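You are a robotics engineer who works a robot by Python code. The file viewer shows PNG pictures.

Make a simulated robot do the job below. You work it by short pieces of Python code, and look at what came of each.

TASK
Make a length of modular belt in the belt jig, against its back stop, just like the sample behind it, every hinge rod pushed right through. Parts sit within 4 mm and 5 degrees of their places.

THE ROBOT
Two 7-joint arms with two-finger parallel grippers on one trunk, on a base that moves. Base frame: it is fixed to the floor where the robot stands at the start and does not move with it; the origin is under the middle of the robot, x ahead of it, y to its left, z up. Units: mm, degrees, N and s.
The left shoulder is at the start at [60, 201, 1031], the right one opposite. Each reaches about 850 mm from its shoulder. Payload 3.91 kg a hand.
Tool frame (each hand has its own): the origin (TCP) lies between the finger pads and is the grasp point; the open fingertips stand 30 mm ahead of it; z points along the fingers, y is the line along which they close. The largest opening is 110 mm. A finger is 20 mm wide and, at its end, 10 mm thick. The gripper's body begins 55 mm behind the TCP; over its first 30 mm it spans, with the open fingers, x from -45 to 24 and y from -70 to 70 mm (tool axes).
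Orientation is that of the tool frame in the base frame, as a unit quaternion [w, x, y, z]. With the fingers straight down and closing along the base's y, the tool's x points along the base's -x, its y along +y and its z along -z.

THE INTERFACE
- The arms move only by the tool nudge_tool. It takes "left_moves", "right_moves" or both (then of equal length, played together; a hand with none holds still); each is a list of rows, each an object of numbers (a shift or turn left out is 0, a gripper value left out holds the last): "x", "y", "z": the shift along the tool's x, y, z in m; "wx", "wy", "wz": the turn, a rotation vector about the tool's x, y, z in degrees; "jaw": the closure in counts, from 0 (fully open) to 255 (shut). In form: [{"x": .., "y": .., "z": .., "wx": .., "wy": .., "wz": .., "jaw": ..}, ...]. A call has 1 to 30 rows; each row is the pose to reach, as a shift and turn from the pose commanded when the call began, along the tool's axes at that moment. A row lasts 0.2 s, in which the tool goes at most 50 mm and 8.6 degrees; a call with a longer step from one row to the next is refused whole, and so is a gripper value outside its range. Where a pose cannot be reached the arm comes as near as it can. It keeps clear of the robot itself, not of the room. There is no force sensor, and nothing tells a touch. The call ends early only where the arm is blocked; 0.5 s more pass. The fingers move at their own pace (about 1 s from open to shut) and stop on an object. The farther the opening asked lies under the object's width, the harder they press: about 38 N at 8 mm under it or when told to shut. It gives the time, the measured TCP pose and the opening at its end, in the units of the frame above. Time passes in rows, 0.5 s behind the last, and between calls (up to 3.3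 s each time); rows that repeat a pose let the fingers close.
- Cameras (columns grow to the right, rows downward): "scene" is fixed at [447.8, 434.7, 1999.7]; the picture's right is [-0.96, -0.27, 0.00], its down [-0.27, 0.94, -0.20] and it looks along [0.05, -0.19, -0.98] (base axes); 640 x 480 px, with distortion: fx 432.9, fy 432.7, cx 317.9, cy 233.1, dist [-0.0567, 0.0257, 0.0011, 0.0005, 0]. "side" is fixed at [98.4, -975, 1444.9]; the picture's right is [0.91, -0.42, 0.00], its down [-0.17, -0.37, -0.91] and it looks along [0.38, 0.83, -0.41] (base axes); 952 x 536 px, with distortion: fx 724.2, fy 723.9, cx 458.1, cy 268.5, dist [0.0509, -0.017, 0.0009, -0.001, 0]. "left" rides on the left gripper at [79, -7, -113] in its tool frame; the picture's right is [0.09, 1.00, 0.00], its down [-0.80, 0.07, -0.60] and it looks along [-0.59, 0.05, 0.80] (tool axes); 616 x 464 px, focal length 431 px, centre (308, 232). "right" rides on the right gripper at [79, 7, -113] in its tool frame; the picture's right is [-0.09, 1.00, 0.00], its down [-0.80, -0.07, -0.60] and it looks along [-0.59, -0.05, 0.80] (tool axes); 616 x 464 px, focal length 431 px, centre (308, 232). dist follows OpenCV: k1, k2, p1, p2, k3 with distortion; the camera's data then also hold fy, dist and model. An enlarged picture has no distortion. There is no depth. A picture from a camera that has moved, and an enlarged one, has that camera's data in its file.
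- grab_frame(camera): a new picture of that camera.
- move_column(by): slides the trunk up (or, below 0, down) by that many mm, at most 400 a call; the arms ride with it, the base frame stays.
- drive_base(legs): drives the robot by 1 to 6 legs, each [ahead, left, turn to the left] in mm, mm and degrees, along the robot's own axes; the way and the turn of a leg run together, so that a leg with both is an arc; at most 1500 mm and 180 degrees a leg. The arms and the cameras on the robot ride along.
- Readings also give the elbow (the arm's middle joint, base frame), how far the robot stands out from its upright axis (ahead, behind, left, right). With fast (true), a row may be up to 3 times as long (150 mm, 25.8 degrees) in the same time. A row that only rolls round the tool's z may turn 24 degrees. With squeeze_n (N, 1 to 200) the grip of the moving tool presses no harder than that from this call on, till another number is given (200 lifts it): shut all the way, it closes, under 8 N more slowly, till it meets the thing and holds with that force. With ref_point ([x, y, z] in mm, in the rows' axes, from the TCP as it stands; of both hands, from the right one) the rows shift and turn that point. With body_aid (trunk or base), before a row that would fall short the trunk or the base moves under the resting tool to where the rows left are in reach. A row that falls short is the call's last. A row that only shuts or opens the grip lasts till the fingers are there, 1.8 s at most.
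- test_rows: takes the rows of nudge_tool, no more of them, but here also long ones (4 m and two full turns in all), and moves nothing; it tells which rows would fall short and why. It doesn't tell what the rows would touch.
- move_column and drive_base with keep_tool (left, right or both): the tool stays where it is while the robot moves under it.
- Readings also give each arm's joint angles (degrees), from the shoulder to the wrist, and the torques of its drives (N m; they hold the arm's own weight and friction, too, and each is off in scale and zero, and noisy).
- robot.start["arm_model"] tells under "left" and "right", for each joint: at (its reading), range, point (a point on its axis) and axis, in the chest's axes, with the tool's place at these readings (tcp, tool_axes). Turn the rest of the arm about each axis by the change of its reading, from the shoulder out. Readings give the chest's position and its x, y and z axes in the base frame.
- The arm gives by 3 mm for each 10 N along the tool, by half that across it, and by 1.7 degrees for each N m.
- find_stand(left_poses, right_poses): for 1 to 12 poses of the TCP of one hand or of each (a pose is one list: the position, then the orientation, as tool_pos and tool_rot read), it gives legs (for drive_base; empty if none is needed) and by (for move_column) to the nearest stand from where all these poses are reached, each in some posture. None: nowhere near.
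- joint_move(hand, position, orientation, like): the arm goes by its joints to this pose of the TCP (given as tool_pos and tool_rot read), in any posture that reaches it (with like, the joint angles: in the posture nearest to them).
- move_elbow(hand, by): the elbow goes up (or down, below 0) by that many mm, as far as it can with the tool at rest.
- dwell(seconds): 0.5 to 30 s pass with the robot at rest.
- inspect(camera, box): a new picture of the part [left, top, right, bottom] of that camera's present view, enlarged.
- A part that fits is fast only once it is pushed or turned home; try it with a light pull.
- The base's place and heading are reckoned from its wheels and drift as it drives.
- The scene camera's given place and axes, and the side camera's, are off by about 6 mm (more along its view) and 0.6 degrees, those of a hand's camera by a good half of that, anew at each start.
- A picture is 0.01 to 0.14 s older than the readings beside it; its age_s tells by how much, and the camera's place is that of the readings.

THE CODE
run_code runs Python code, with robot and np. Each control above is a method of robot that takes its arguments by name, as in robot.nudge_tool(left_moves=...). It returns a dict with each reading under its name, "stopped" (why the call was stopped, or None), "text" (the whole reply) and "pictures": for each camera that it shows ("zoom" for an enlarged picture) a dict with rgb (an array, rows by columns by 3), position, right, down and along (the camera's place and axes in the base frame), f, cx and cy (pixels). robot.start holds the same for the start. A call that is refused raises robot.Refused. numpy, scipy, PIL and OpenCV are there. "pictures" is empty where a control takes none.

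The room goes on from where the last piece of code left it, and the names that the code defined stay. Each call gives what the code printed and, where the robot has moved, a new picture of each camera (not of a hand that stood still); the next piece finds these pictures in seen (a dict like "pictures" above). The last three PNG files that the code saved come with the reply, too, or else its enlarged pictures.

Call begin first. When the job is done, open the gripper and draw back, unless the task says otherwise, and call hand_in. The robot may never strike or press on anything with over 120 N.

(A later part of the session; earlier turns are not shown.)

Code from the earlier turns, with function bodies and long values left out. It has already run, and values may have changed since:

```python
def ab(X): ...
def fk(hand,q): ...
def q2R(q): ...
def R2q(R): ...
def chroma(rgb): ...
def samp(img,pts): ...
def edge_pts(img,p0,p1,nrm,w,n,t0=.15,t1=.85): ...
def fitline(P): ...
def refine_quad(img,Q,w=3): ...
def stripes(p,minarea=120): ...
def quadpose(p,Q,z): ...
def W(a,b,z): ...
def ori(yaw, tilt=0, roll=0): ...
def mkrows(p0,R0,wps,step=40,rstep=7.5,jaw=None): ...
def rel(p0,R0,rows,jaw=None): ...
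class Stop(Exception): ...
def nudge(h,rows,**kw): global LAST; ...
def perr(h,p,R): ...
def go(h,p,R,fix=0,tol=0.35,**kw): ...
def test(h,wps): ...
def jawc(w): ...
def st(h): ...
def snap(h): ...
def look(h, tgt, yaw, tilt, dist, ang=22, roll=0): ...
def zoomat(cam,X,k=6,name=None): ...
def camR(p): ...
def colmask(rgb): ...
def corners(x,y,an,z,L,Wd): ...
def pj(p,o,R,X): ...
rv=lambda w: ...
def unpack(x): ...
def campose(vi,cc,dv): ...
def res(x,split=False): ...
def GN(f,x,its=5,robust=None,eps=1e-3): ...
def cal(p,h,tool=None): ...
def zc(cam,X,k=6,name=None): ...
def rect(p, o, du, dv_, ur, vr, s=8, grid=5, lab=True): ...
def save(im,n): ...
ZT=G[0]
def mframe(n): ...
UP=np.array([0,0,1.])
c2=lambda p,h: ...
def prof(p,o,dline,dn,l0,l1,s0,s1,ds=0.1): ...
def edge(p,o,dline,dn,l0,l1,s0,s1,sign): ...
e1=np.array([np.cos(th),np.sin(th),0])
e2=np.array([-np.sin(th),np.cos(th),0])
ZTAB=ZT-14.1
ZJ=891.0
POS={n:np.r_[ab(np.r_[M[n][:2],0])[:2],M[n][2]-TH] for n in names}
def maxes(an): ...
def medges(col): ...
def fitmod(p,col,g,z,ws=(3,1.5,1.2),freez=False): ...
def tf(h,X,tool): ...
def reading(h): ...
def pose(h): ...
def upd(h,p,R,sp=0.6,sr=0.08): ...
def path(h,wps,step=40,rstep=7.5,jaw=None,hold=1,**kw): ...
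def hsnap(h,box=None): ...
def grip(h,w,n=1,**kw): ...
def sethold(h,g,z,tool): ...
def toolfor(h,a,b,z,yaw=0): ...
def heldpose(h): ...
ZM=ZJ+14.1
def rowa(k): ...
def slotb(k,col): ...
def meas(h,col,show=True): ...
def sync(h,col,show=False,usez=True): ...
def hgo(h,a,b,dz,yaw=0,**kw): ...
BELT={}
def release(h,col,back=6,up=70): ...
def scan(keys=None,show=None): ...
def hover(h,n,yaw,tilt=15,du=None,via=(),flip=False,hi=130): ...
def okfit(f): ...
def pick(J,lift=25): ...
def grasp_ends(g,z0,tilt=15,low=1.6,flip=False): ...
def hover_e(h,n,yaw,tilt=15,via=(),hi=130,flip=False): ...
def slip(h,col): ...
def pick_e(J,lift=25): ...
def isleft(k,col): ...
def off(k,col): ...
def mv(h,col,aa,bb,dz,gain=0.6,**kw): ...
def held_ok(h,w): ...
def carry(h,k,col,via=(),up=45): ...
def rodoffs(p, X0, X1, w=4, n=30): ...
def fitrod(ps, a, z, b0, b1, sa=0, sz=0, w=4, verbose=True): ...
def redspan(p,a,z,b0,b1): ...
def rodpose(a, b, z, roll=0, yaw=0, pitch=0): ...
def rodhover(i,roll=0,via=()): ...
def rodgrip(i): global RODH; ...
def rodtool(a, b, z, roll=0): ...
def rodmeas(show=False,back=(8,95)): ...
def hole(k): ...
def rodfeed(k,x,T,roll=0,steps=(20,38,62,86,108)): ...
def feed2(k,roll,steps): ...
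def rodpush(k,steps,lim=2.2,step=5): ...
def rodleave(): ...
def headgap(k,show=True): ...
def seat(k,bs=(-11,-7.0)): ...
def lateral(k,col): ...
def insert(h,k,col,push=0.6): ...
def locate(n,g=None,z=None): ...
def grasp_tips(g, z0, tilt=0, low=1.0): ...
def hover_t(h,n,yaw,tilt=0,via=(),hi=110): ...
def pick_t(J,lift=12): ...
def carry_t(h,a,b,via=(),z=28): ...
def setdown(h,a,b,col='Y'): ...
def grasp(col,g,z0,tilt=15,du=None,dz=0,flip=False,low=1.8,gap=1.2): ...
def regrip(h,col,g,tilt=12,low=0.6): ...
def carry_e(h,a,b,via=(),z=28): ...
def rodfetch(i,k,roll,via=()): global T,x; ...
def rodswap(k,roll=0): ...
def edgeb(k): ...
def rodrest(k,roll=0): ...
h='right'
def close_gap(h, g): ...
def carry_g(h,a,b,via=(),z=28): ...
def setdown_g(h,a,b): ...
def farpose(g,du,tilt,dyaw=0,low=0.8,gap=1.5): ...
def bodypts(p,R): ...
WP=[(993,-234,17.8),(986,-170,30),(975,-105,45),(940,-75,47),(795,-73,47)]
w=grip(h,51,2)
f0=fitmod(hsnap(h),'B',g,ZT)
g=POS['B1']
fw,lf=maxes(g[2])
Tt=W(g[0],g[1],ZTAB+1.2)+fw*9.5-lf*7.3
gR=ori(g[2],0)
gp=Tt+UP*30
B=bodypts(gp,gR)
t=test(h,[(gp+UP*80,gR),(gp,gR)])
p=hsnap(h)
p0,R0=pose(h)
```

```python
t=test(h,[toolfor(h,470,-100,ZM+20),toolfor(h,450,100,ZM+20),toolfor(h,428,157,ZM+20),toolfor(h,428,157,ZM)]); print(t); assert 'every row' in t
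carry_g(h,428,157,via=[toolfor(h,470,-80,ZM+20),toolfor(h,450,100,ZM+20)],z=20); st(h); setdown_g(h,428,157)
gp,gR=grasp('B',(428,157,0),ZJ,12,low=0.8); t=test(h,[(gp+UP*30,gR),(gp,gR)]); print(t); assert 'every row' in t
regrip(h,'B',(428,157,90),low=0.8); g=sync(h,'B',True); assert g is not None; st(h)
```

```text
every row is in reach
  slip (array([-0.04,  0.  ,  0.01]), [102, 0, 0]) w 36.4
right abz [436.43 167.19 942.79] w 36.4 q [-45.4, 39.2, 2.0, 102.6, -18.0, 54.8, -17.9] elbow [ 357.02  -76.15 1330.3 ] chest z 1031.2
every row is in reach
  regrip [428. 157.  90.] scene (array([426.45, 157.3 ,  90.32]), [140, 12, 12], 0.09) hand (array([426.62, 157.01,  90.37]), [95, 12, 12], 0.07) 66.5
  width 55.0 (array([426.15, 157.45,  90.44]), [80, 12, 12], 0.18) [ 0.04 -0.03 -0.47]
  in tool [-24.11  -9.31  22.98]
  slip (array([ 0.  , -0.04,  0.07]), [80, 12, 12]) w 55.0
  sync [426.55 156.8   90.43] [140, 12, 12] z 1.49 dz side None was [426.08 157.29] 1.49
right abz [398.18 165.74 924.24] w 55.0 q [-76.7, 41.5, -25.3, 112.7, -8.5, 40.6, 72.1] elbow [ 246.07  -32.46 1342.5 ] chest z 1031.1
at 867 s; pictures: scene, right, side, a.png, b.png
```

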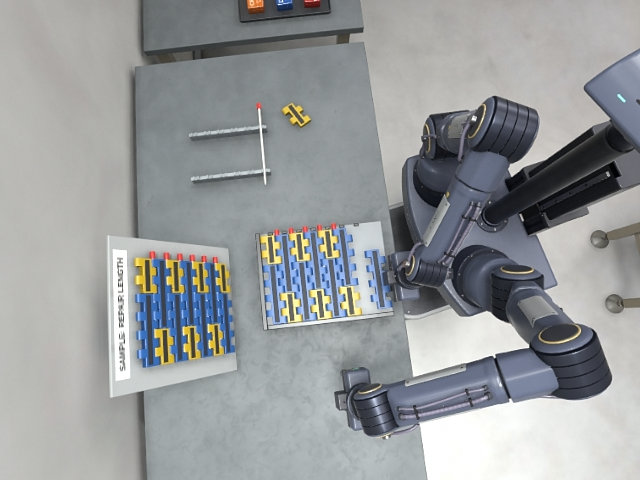

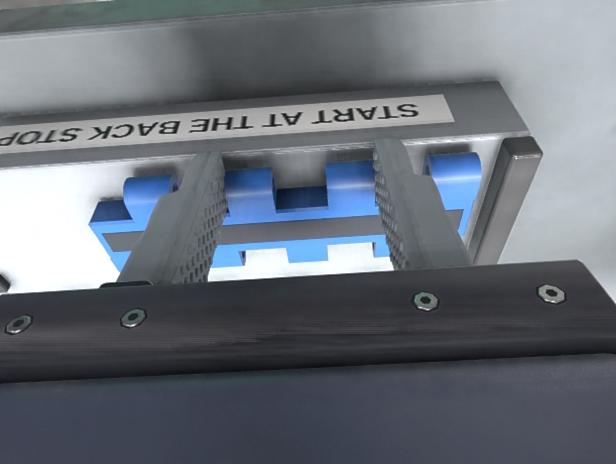

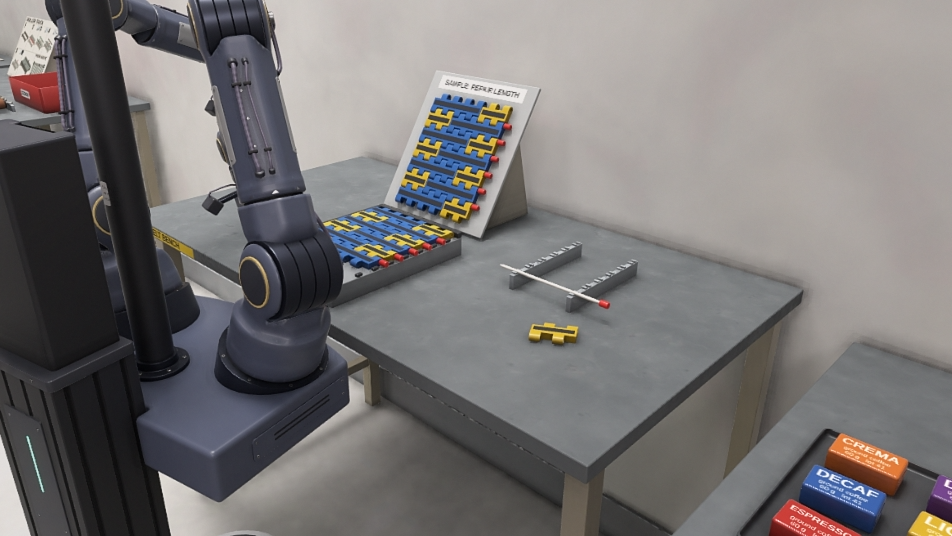

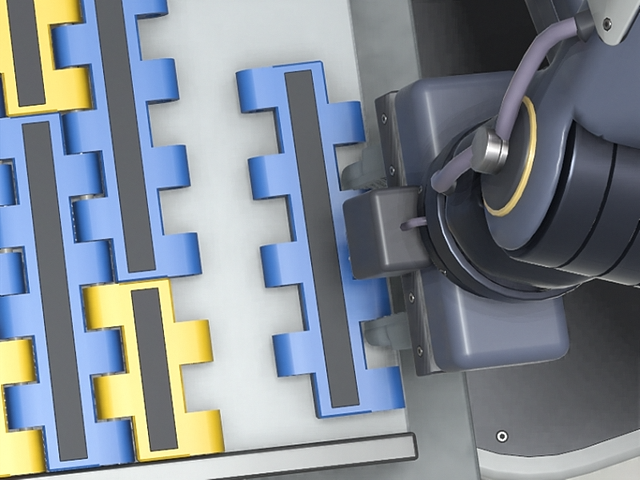

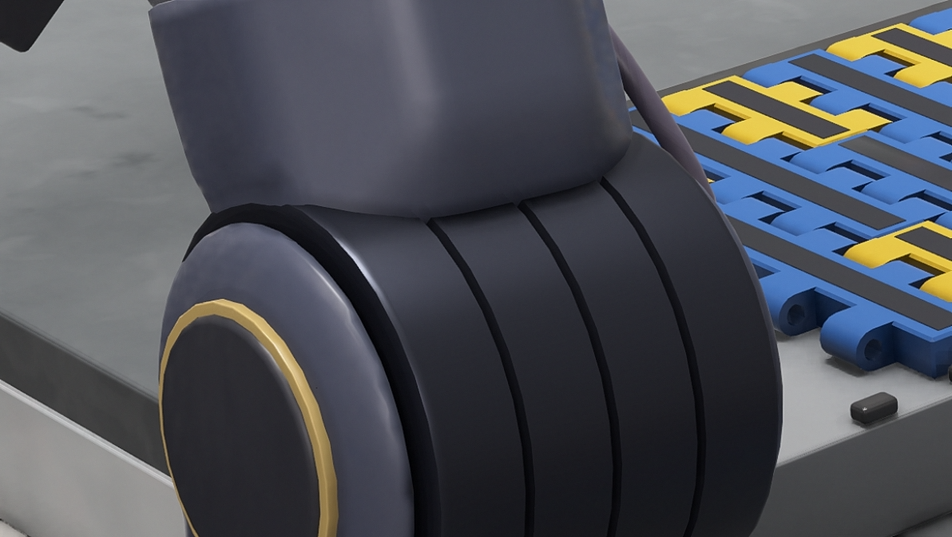

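```python
insert(h,7,'B',push=0.0); release(h,'B'); go(h,W(560,-120,1000),ori(20,0)); scan([(6,'B'),(6,'Y'),(7,'B')]); locate('Y5',np.array([590,-340,120.]))
JR_=hover_e('right','Y5',30,tilt=0,hi=80); pick_e(JR_,lift=2)
for a,b,yw in[(520,-200,10),(450,-85,0)]:
    go(h,*toolfor(h,a,b,ZT+2,yaw=yw),step=15,rstep=4); held_ok(h,74.8); slip(h,'Y')
st(h)
```

```text
lateral range 0.92 2.71 aim 1.92
  sync [447.19 163.28  89.99] [140, 12, 12] z 2.51 dz side None was [446.94 163.4 ] 2.51
  sync [447.48 166.41  89.95] [140, 12, 12] z 1.09 dz side None was [447.5 167.2] 1.09
  sync [455.47 166.41  89.92] [140, 12, 12] z 0.96 dz side None was [455.43 167.04] 0.96
  sync [464.5  166.45  89.93] [140, 12, 12] z 1.85 dz side None was [462.86 166.25] 1.85
  sync [465.79 166.43  89.92] [140, 12, 12] z 0.17 dz side None was [465.9  166.69] 0.17
(6, 'B') (array([1.33, 2.12, 0.21]), [140, 12, 12])
(6, 'Y') (array([1.15, 1.51, 0.03]), [64, 12, 12])
(7, 'B') (array([ 1.09,  1.39, -0.06]), [140, 12, 12])
Y5 was [ 590. -340.  120.] now None
right hand would fall short: row 1, 2 (row 1: joint 4 at its end (1 is at the shoulder); short by 23.0 mm and 3.0 degrees; no clear posture reaches the last pose from here; it does with the base 100.0 mm ahead and 0.0 to the left; it does with the tool turned by [3.0, -30.0, 0.0] degrees about the base axes; with body_aid the robot looks for a place from which the rows are in reach)
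Traceback (most recent call last):
  File "code81", line 3, in <module>
    JR_=hover_e('right','Y5',30,tilt=0,hi=80); pick_e(JR_,lift=2)
  File "code26", line 8, in hover_e
    if 'every row' not in t: print(t); raise Stop(t)
                                       ^^^^^^^^^^^^^
Stop: right hand would fall short: row 1, 2 (row 1: joint 4 at its end (1 is at the shoulder); short by 23.0 mm and 3.0 degrees; no clear posture reaches the last pose from here; it does with the base 100.0 mm ahead and 0.0 to the left; it does with the tool turned by [3.0, -30.0, 0.0] degrees about the base axes; with body_aid the robot looks for a place from which the rows are in reach)
at 878 s; pictures: scene, right, side, 1579_zoom.png, 1580_zoom.png, 1581_zoom.png
```

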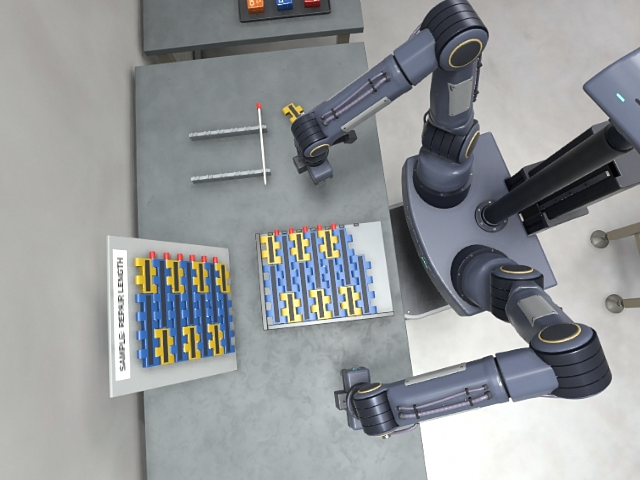

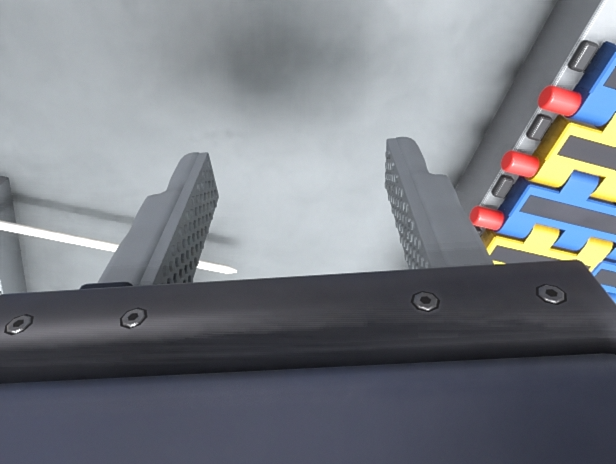

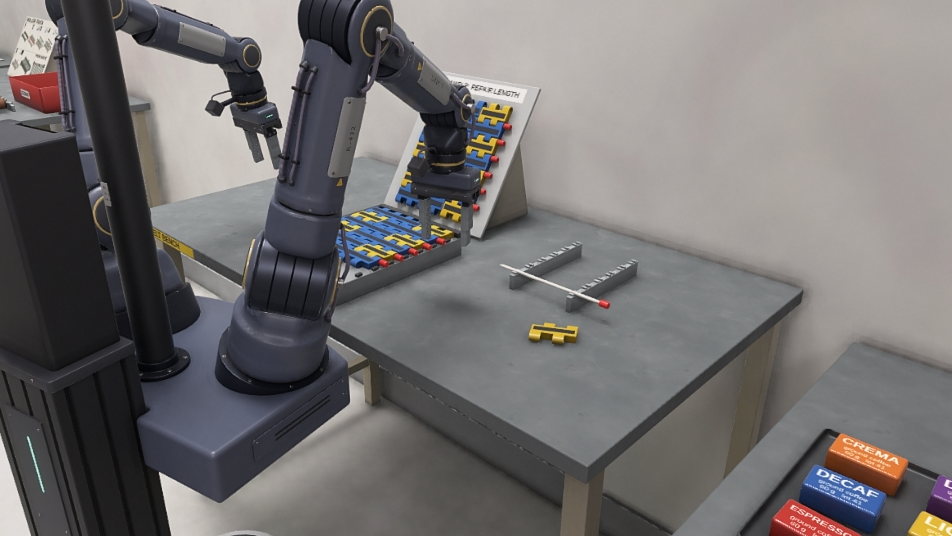

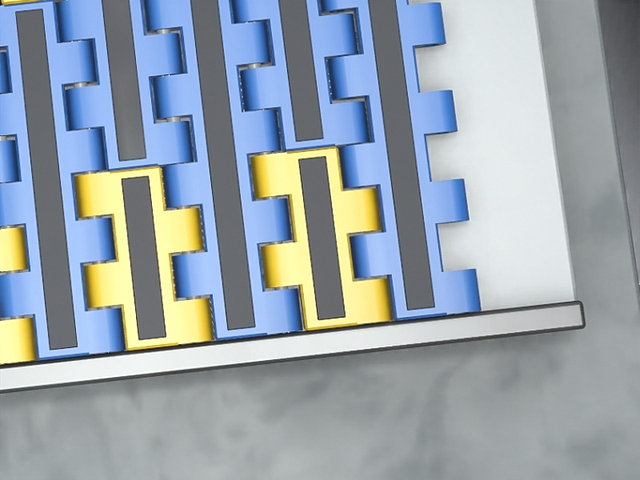

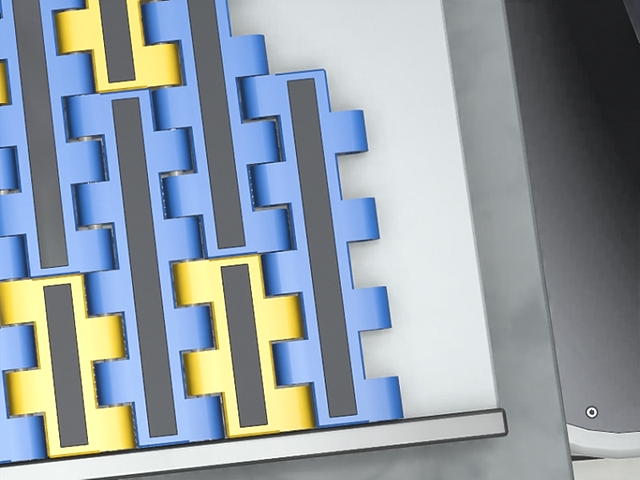

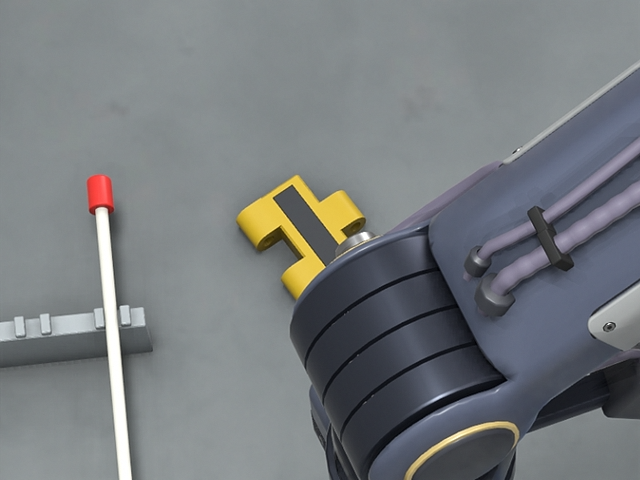

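```python
g=np.array([590,-340,120.]); f1=fitmod(zc('scene',W(590,-340,ZT)),'Y',g,ZT,ws=(5,3,1.5)); f2=fitmod(zc('side',W(590,-340,ZT)),'Y',g,ZT,ws=(5,3,1.5)); print(f1,f2); assert okfit(f1) and np.linalg.norm(f1[0]-f2[0])<2
POS['Y5']=f1[0]
JR_=hover_e('right','Y5',30,tilt=0,hi=80); pick_e(JR_,lift=2)
for a,b,yw in[(520,-200,10),(460,-85,0)]:
    go(h,*toolfor(h,a,b,ZT+2,yaw=yw),step=15,rstep=4); held_ok(h,74.8); slip(h,'Y')
st(h)
print(test(h,[toolfor(h,460,-85,ZM+18),toolfor(h,435,40,ZM+18),toolfor(h,422,66,ZM+18),toolfor(h,422,66,ZM),grasp('Y',(422,66,0),ZJ+30,12),grasp('Y',(422,66,0),ZJ,12)]))
```

```text
(array([ 590.65, -338.72,  119.7 ]), [41, 0, 12], 0.08) (array([ 590.71, -338.6 ,  119.73]), [64, 12, 12], 0.2)
right abz [ 590.29 -338.94  913.6 ] w 85.9 q [2.1, 22.8, -39.7, 99.9, -1.9, 49.5, -54.4] elbow [ 373.51 -237.97 1322.2 ] chest z 1030.1
Y5 [ 590.65 -338.72  119.7 ] (array([ 589.82, -337.99,  119.68]), [64, 12, 12], 0.06)
  down err [ 0.04 -0.07 -0.28]
  width 74.0 (array([ 590.97, -338.23,  119.77]), [64, 12, 12], 0.07)
  slip (array([-0.04,  0.07,  0.  ]), [64, 12, 12]) w 74.0
  slip (array([-0.02,  0.05,  0.1 ]), [64, 12, 12]) w 74.0
  slip (array([0.01, 0.07, 0.02]), [64, 12, 12]) w 74.0
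right abz [459.44 -85.14 883.9 ] w 74.0 q [-55.5, 26.7, -53.7, 134.6, 2.4, 30.3, 14.9] elbow [ 301.45 -125.19 1356.3 ] chest z 1031.0
every row is in reach
at 889 s; pictures: scene, right, side, 1584_zoom.png, 1585_zoom.png
```

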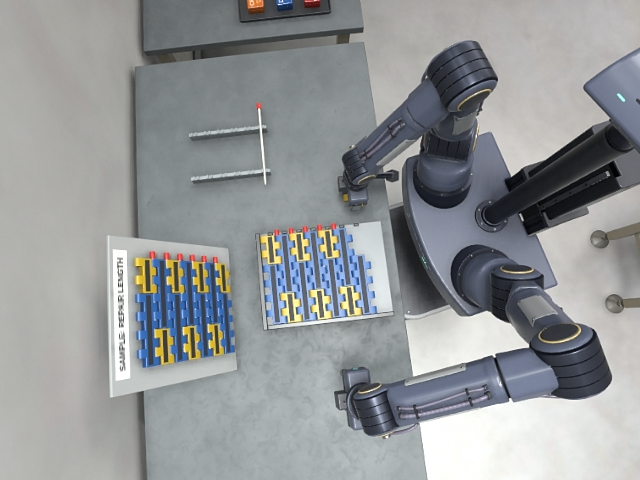

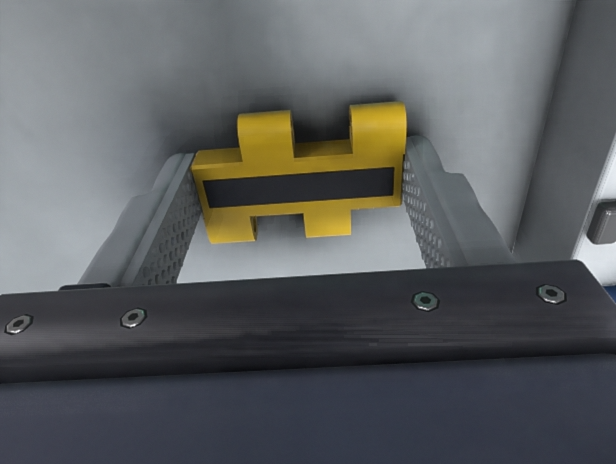

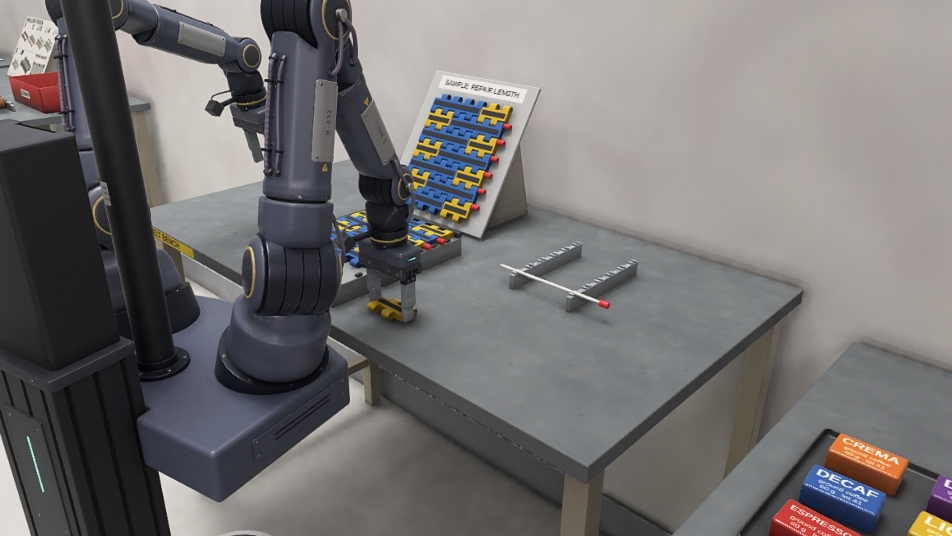

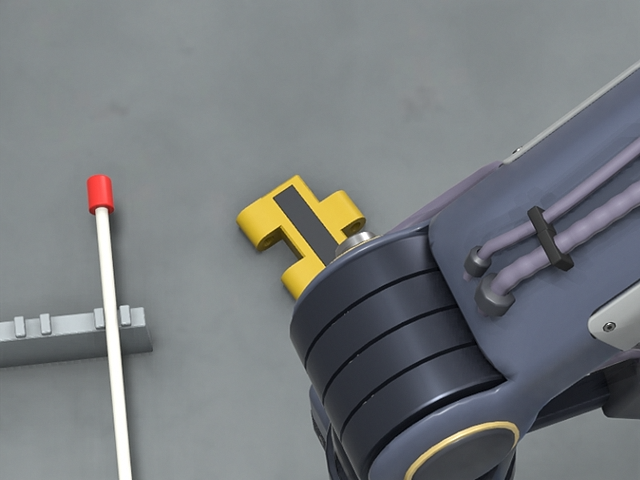

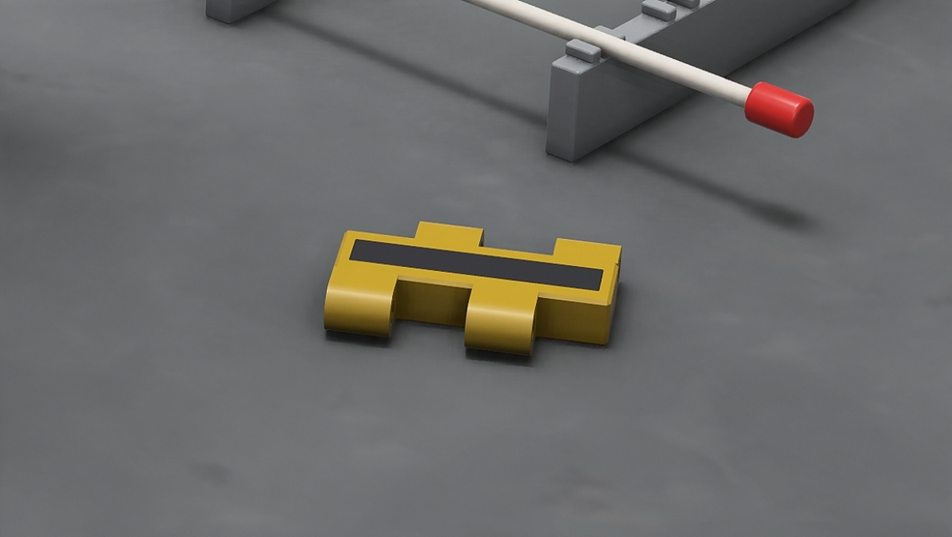

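```python
carry_e(h,423,66,via=[toolfor(h,440,30,ZM+18)],z=18); setdown(h,423,66); regrip(h,'Y',(423,66,90),low=0.8); g=sync(h,'Y',True); assert g is not None; st(h)
insert(h,7,'Y',push=0.0); release(h,'Y'); go(h,W(620,-140,1000),ori(45,0)); scan([(6,'B'),(6,'Y'),(7,'Y'),(7,'B')],show=(540,127))
```

```text
slip (array([0.03, 0.07, 0.  ]), [64, 12, 12]) w 74.0
  regrip [423.  66.  90.] scene (array([422.46,  66.17,  90.1 ]), [64, 12, 12], 0.09) hand (array([422.1 ,  66.37,  90.04]), [42, 12, 0], 0.15) 27.8
  width 16.6 (array([421.96,  66.3 ,  90.27]), [33, 12, 0], 0.14) [0.05 0.09 0.08]
  in tool [-23.72   9.63  23.6 ]
  slip (array([ 0.01, -0.01,  0.02]), [33, 12, 0]) w 16.6
  sync [422.08  65.92  90.45] [64, 12, 12] z 1.34 dz side None was [421.78  66.29] 1.34
right abz [394.04  56.29 924.68] w 16.6 q [-94.3, 35.2, -52.7, 131.6, 5.5, 33.6, 50.6] elbow [ 189.5   -76.19 1358.1 ] chest z 1030.9
  lateral range 0.92 2.54 aim 1.73
  sync [437.97  55.88  90.46] [64, 12, 12] z 2.43 dz side None was [438.34  55.69] 2.43
  sync [439.24  53.04  90.01] [64, 12, 12] z 1.24 dz side None was [439.42  52.92] 1.24
  sync [446.95  52.66  89.89] [64, 12, 12] z 0.91 dz side None was [446.66  52.7 ] 0.91
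  sync [456.29  53.23  89.9 ] [64, 12, 12] z 1.1 dz side 0.17 was [455.93  52.69] 0.98
  sync [464.99  52.52  89.99] [64, 12, 12] z 1.11 dz side 0.29 was [464.62  52.51] 0.91
  sync [466.78  53.1   90.24] [64, 12, 12] z 0.08 dz side 0.18 was [466.13  52.9 ] -0.05
(6, 'B') (array([1.33, 2.13, 0.21]), [140, 12, 12])
(6, 'Y') (array([1.15, 1.52, 0.02]), [64, 12, 12])
(7, 'Y') (array([1.63, 2.1 , 0.13]), [64, 12, 12])
(7, 'B') (array([ 1.11,  1.4 , -0.04]), [140, 12, 12])
at 913 s; pictures: scene, right, side, b.png, a.png
```

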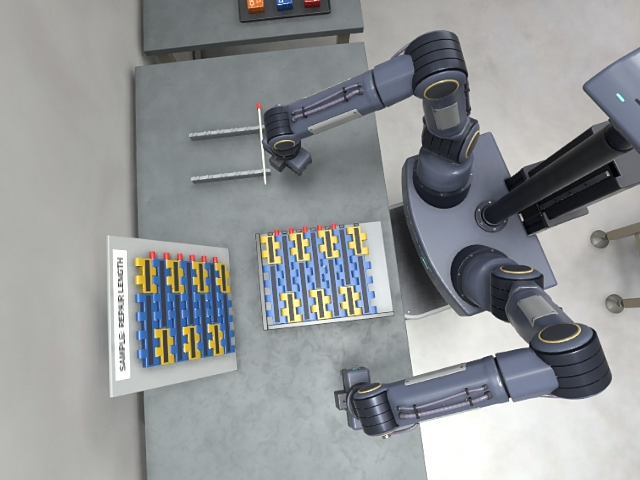

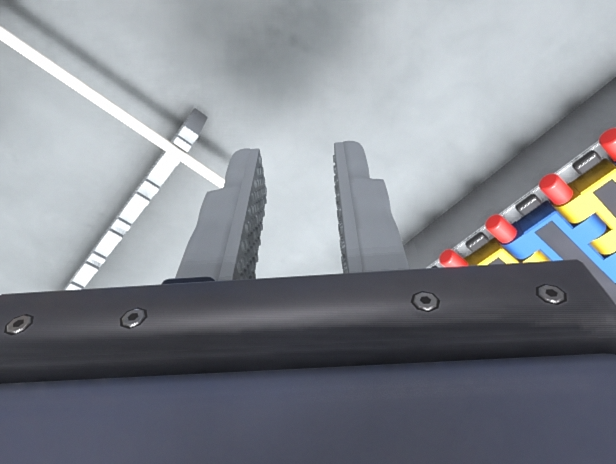

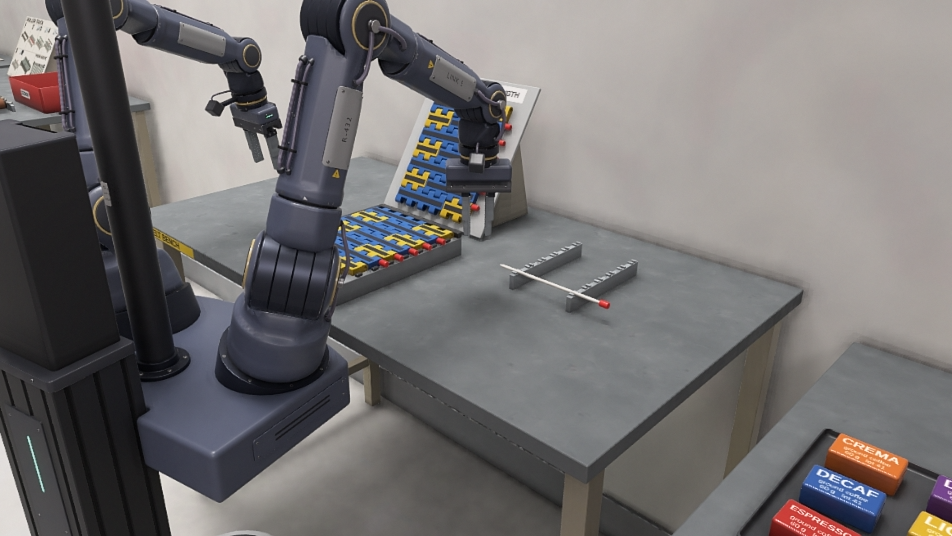

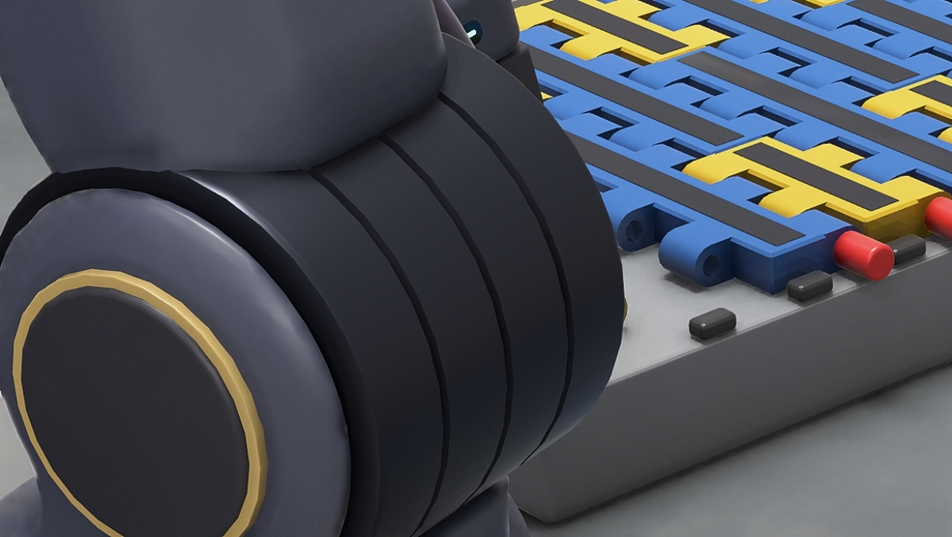

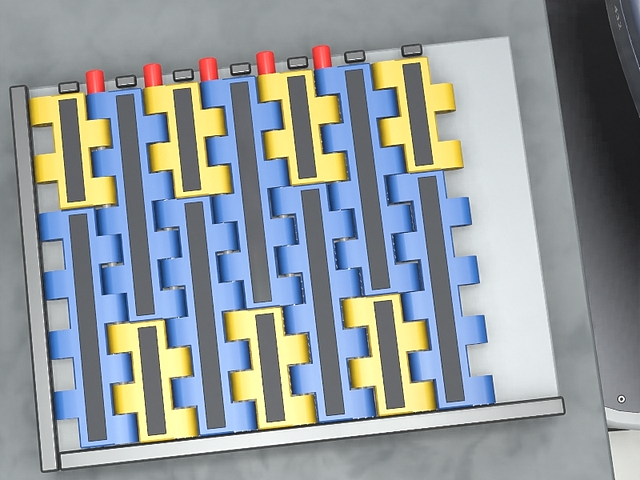

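```python
rodfetch(0,6,0)
```

```text
right abz [ 693.53 -251.73  908.46] w 21.8 q [-3.2, 37.3, -34.4, 83.0, 2.2, 56.5, -102.8] elbow [ 438.64 -193.54 1290.4 ] chest z 1031.4
(array([-0.37,  0.27,  0.56]), array([-0.06,  0.11, -0.04]))
  rod width 4.6
  rod in tool {'tip': array([-120.3 ,    0.  ,   24.95]), 'd': array([-1.,  0.,  0.])}
  rod a 484.99 z 897.85 yaw 0.09 pitch -0.29 [30, 25] dia [5.8, 6.1]
  pred tip [485.33 -12.55 897.92] yaw/pitch [0.17 0.01] meas tip a,z [485.   897.81]
right abz [ 484.94 -132.87  922.78] w 4.6 q [-31.9, 10.5, -33.8, 129.2, -20.8, 43.3, -63.7] elbow [ 288.98 -229.45 1354.3 ] chest z 1031.7
  hole 485.62958877919874 897.95
at 924 s; pictures: scene, right, side, a.png, b.png
```

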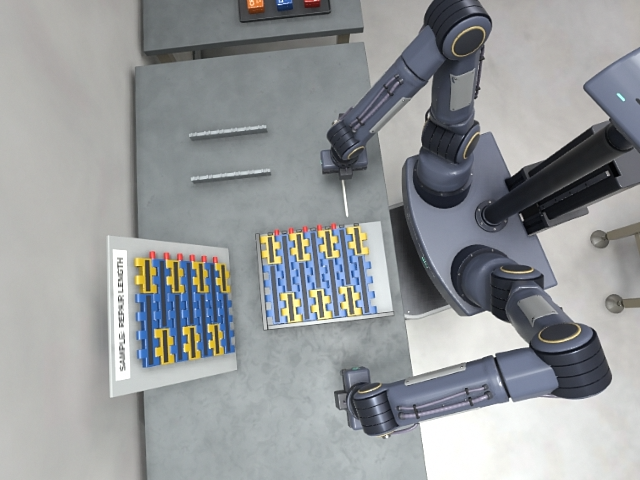

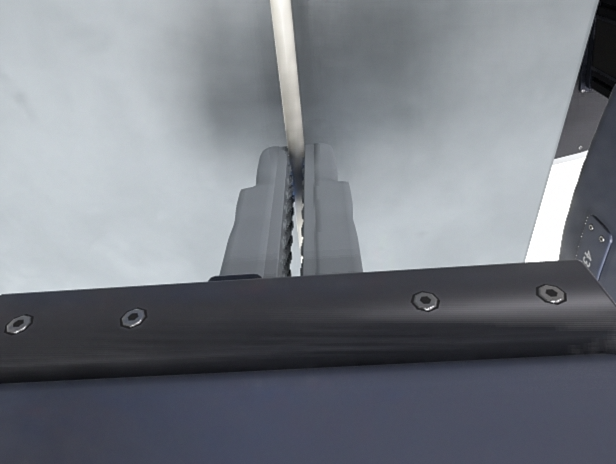

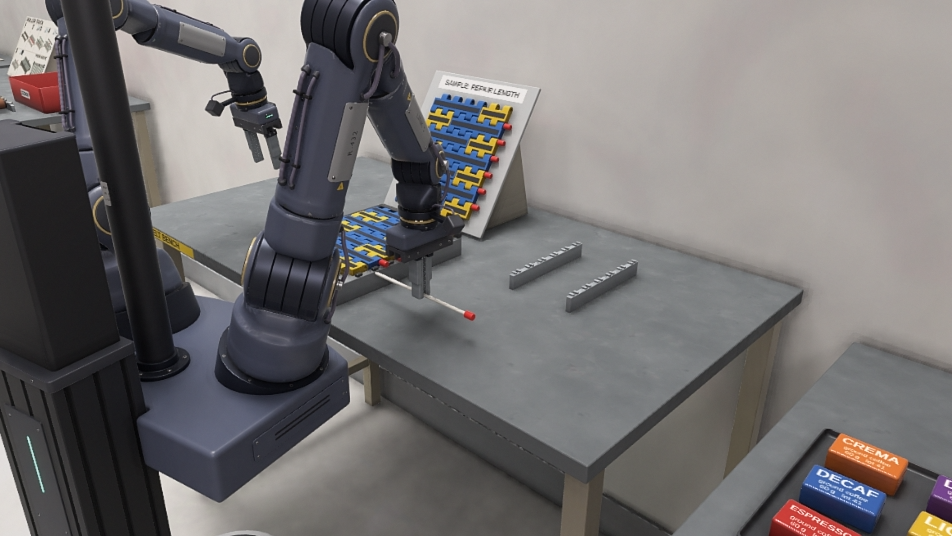

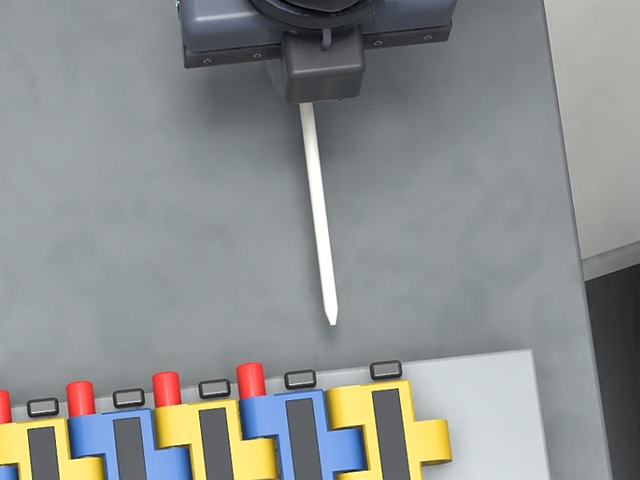

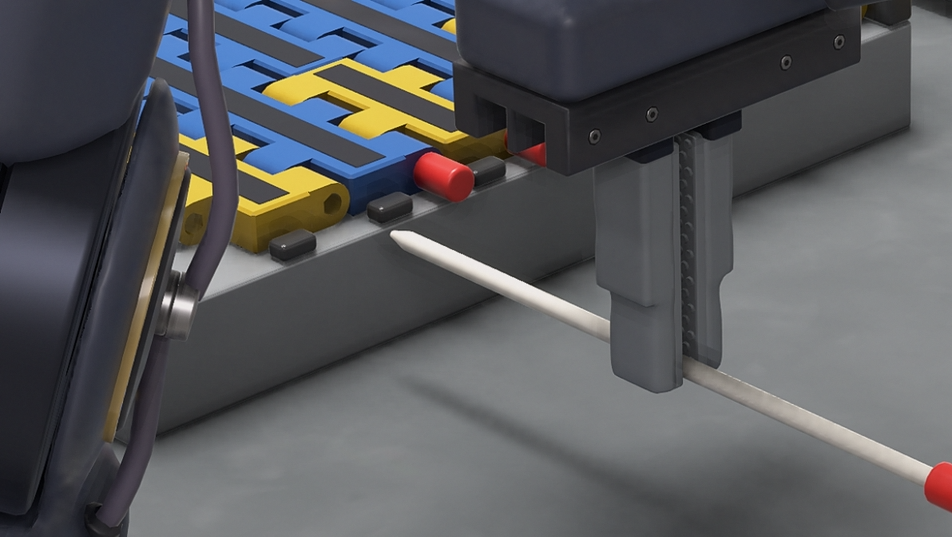

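```python
rodrest(6); go(h,W(600,-260,1020),ori(90,0)); print('--- all'); scan(sorted(BELT))
for k in range(1,7): headgap(k,show=False)
zc('scene',W(580,127,ZM),k=4,name='a.png'); zc('side',W(580,40,ZM),k=6,name='b.png')
```

```text
tip b 20 err [ 0.46 -0.28  0.39] [0.05 0.05 0.24] read [0.93 0.01 0.36]
  tip b 38 err [ 0.39 -0.2   0.21] [0.02 0.05 0.19] read [ 0.07 -0.13  0.16]
  tip b 62 err [ 0.08 -0.21 -0.02] [0.06 0.01 0.22] read [-0.1  -0.79 -0.34]
  tip b 86 err [-0.16 -0.4   0.1 ] [0.07 0.03 0.19] read [-0.29 -1.01 -0.04]
  tip b 108 err [0.58 0.13 0.25] [-0.03  0.06 -0.08] read [1.22 0.69 0.76]
  head (np.float64(-134.0), np.float64(-117.9)) (np.float64(-134.8), np.float64(-115.1)) w 0.2
  push b -130 err [-0.28 -0.05  0.56] read [-1.67 -0.03  0.65]
  push b -110 err [ 0.34 -0.41  0.45] read [ 0.41 -1.13  0.75]
  push b -90 err [-0.01 -0.    0.28] read [-1.32  0.58  0.65]
  push b -70 err [-0.38  0.33  0.23] read [-0.85  0.82  0.25]
  push b -52 err [-0.41  0.25  0.39] read [-0.62  1.2   1.35]
  push b -35 err [-0.06  0.12  0.13] read [-0.79  0.91 -0.05]
  push b -20.5 err [0.01 0.53 0.16] read [-0.12  1.23 -0.55]
(7, 'B') (array([1.37, 1.36, 0.25]), [140, 12, 12])
(7, 'Y') (array([1.31, 2.16, 0.05]), [64, 12, 12])
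  push b -11.938369261354609 err [ 0.06 -0.02 -0.27] read [-0.21  0.13 -0.55]
  push b -9.638369261354608 err [-0.09 -0.08 -0.26] read [ 0.35  0.41 -1.45]
(6, 'B') (array([ 1.38,  2.15, -0.06]), [140, 12, 12])
(6, 'Y') (array([1.14, 1.51, 0.01]), [64, 12, 12])
(7, 'B') (array([1.27, 1.37, 0.15]), [140, 12, 12])
(7, 'Y') (array([1.27, 2.17, 0.37]), [64, 12, 12])
  rod 6 head (np.float64(0.0), np.float64(14.4)) belt edge 15.6 head end to edge 15.6
--- all
(1, 'B') (array([-0.14,  1.  ,  0.01]), [140, 12, 12])
(1, 'Y') (array([-0.21,  0.93, -0.02]), [64, 12, 12])
(2, 'B') (array([0.24, 2.24, 0.  ]), [140, 12, 12])
(2, 'Y') (array([0.32, 1.48, 0.02]), [64, 12, 12])
(3, 'B') (array([0.68, 1.46, 0.02]), [140, 12, 12])
(3, 'Y') (array([0.65, 2.08, 0.01]), [64, 12, 12])
(4, 'B') (array([1.26, 2.2 , 0.01]), [140, 12, 12])
(4, 'Y') (array([1.02, 1.5 , 0.02]), [64, 12, 12])
(5, 'B') (array([ 1.2 ,  1.52, -0.06]), [139, 12, 12])
(5, 'Y') (array([1.71, 2.09, 0.08]), [64, 12, 12])
(6, 'B') (array([ 1.38,  2.16, -0.06]), [140, 12, 12])
(6, 'Y') (array([1.14, 1.51, 0.  ]), [64, 12, 12])
(7, 'B') (array([1.27, 1.38, 0.15]), [140, 12, 12])
(7, 'Y') (array([1.27, 2.17, 0.38]), [64, 12, 12])
  rod 1 head (np.float64(0.0), np.float64(14.1)) belt edge 15.6 head end to edge 15.6
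  rod 2 head (np.float64(-0.1), np.float64(14.3)) belt edge 15.5 head end to edge 15.6
  rod 3 head (np.float64(-0.1), np.float64(14.0)) belt edge 15.6 head end to edge 15.7
  rod 4 head (np.float64(-0.1), np.float64(14.3)) belt edge 15.5 head end to edge 15.6
  rod 5 head (np.float64(-0.1), np.float64(14.1)) belt edge 15.6 head end to edge 15.7
  rod 6 head (np.float64(0.0), np.float64(14.4)) belt edge 15.6 head end to edge 15.6
at 953 s; pictures: scene, right, side, a.png, b.png
```

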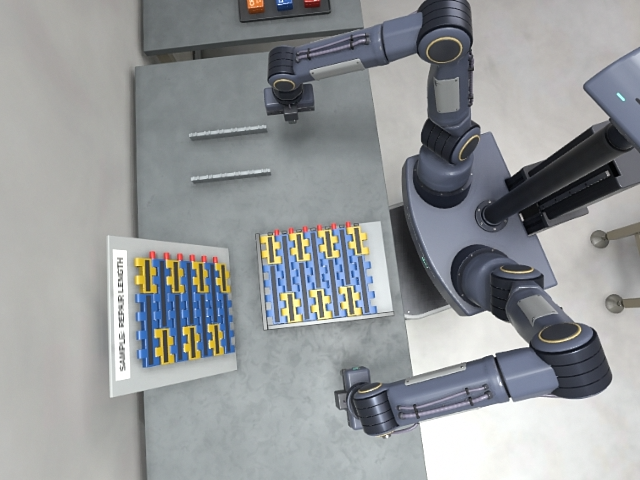

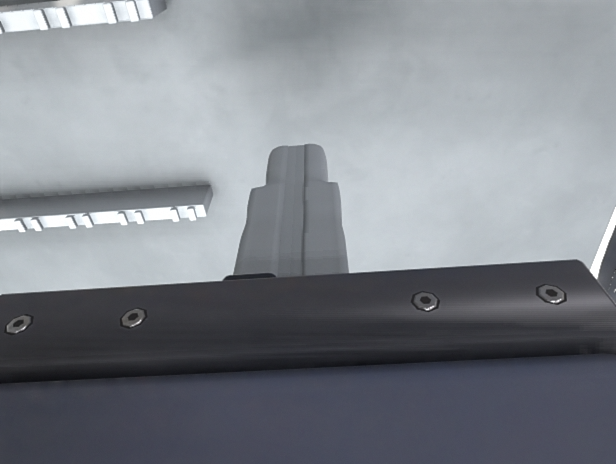

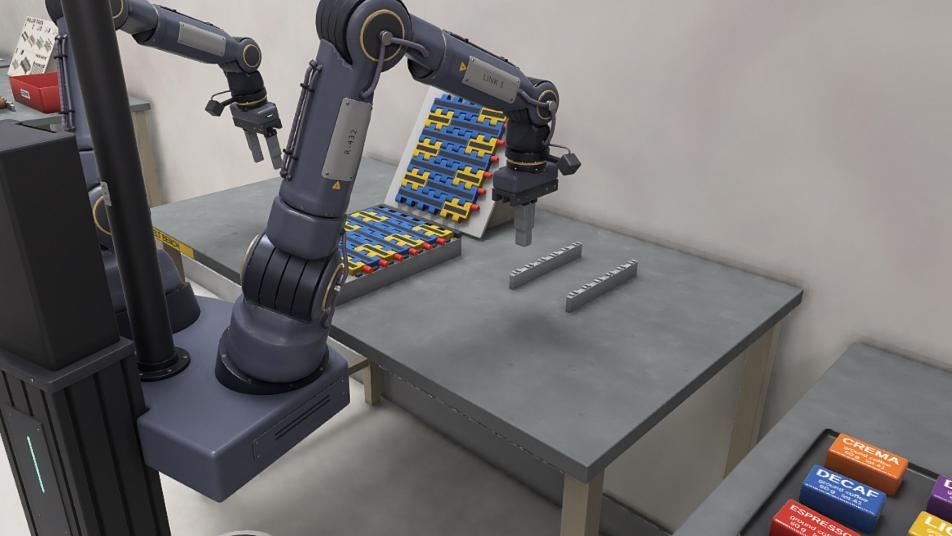

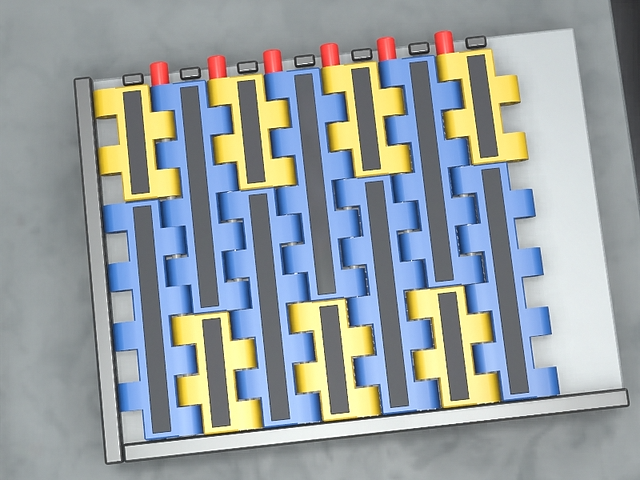

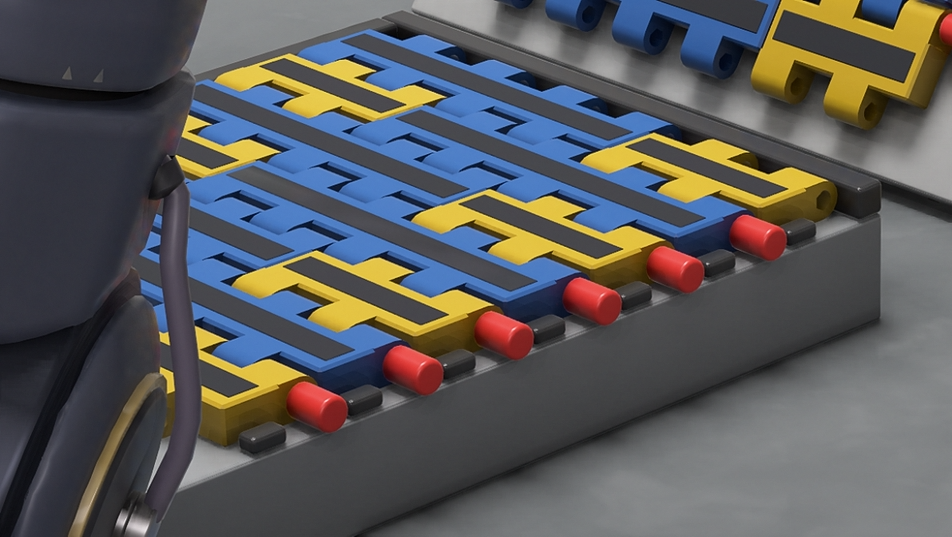

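```python
pegs=[]
for k in range(1,8):
    ps=zc('scene',W(692-38*(k-1),8,895)); c=692-38*(k-1); o=W(0,0,894.5)
    lo=edge(ps,o,e2,e1,8,10.5,c-9,c-5.5,-1); hi=edge(ps,o,e2,e1,8,10.5,c+5.5,c+9,1); pegs.append(round((lo+hi)/2-rowa(k),2))
print('peg centres vs my row line',pegs)
g=BELT[(7,'B')]; gp,gR=grasp('B',(g[0],g[1],0),ZJ,12,low=1.3,gap=1.8)
wps=[(W(520,0,1000),ori(30,8)),(gp+UP*45,gR)]; t=test(h,wps+[(gp,gR)]); print(t); assert 'every row' in t
path(h,wps,jaw=jawc(65.8),step=30,rstep=6); go(h,gp+UP*16,gR,step=12,hold=2); f=fitmod(hsnap(h),'B',g,ZM); print(g,f); assert okfit(f) and np.linalg.norm(f[0][:2]-g[:2])<2.5
gg=(g+f[0])/2; gp,gR=grasp('B',(gg[0],gg[1],0),ZJ,12,low=1.3,gap=1.8); go(h,gp,gR,step=4,hold=2); hsnap(h); print(perr(h,gp,gR))
print(grip(h,51,2)); p0,R0=pose(h); go(h,p0-e1*4.0,R0,step=0.7,hold=2); scan([(k,c) for k in range(1,8) for c in 'BY'])
```

```text
peg centres vs my row line [np.float64(-0.75), np.float64(-0.75), np.float64(-0.8), np.float64(-0.85), np.float64(-0.8), np.float64(-0.95), np.float64(-0.9)]
every row is in reach
[466.27 166.38  90.15] (array([465.44, 166.97,  90.23]), [83, 2, 12], 0.05)
(array([ 0.26,  0.2 , -0.31]), array([-0.13, -0.06,  0.12]))
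55.4
(1, 'B') (array([-0.14,  1.  ,  0.  ]), [140, 12, 12])
(1, 'Y') (array([-0.21,  0.93, -0.01]), [64, 12, 12])
(2, 'B') (array([0.24, 2.23, 0.  ]), [140, 12, 12])
(2, 'Y') (array([0.31, 1.49, 0.03]), [64, 12, 12])
(3, 'B') (array([0.68, 1.47, 0.02]), [140, 12, 12])
(3, 'Y') (array([0.65, 2.08, 0.03]), [64, 12, 12])
(4, 'B') (array([1.26, 2.2 , 0.02]), [140, 12, 12])
(4, 'Y') (array([1.01, 1.5 , 0.01]), [64, 12, 12])
(5, 'B') (array([0.58, 1.48, 0.33]), [140, 12, 12])
(5, 'Y') (array([1.35, 2.09, 0.32]), [64, 12, 12])
(6, 'B') (array([-0.48,  2.08,  0.34]), [140, 12, 12])
(6, 'Y') (array([-0.99,  1.42,  0.33]), [64, 12, 12])
(7, 'B') (array([1.27, 1.35, 0.31]), [0, 9, 9])
(7, 'Y') (array([-0.24,  1.28,  0.34]), [64, 12, 12])
at 964 s; pictures: scene, right, side, 1769_zoom.png, 1770_zoom.png, 1771_zoom.png
```

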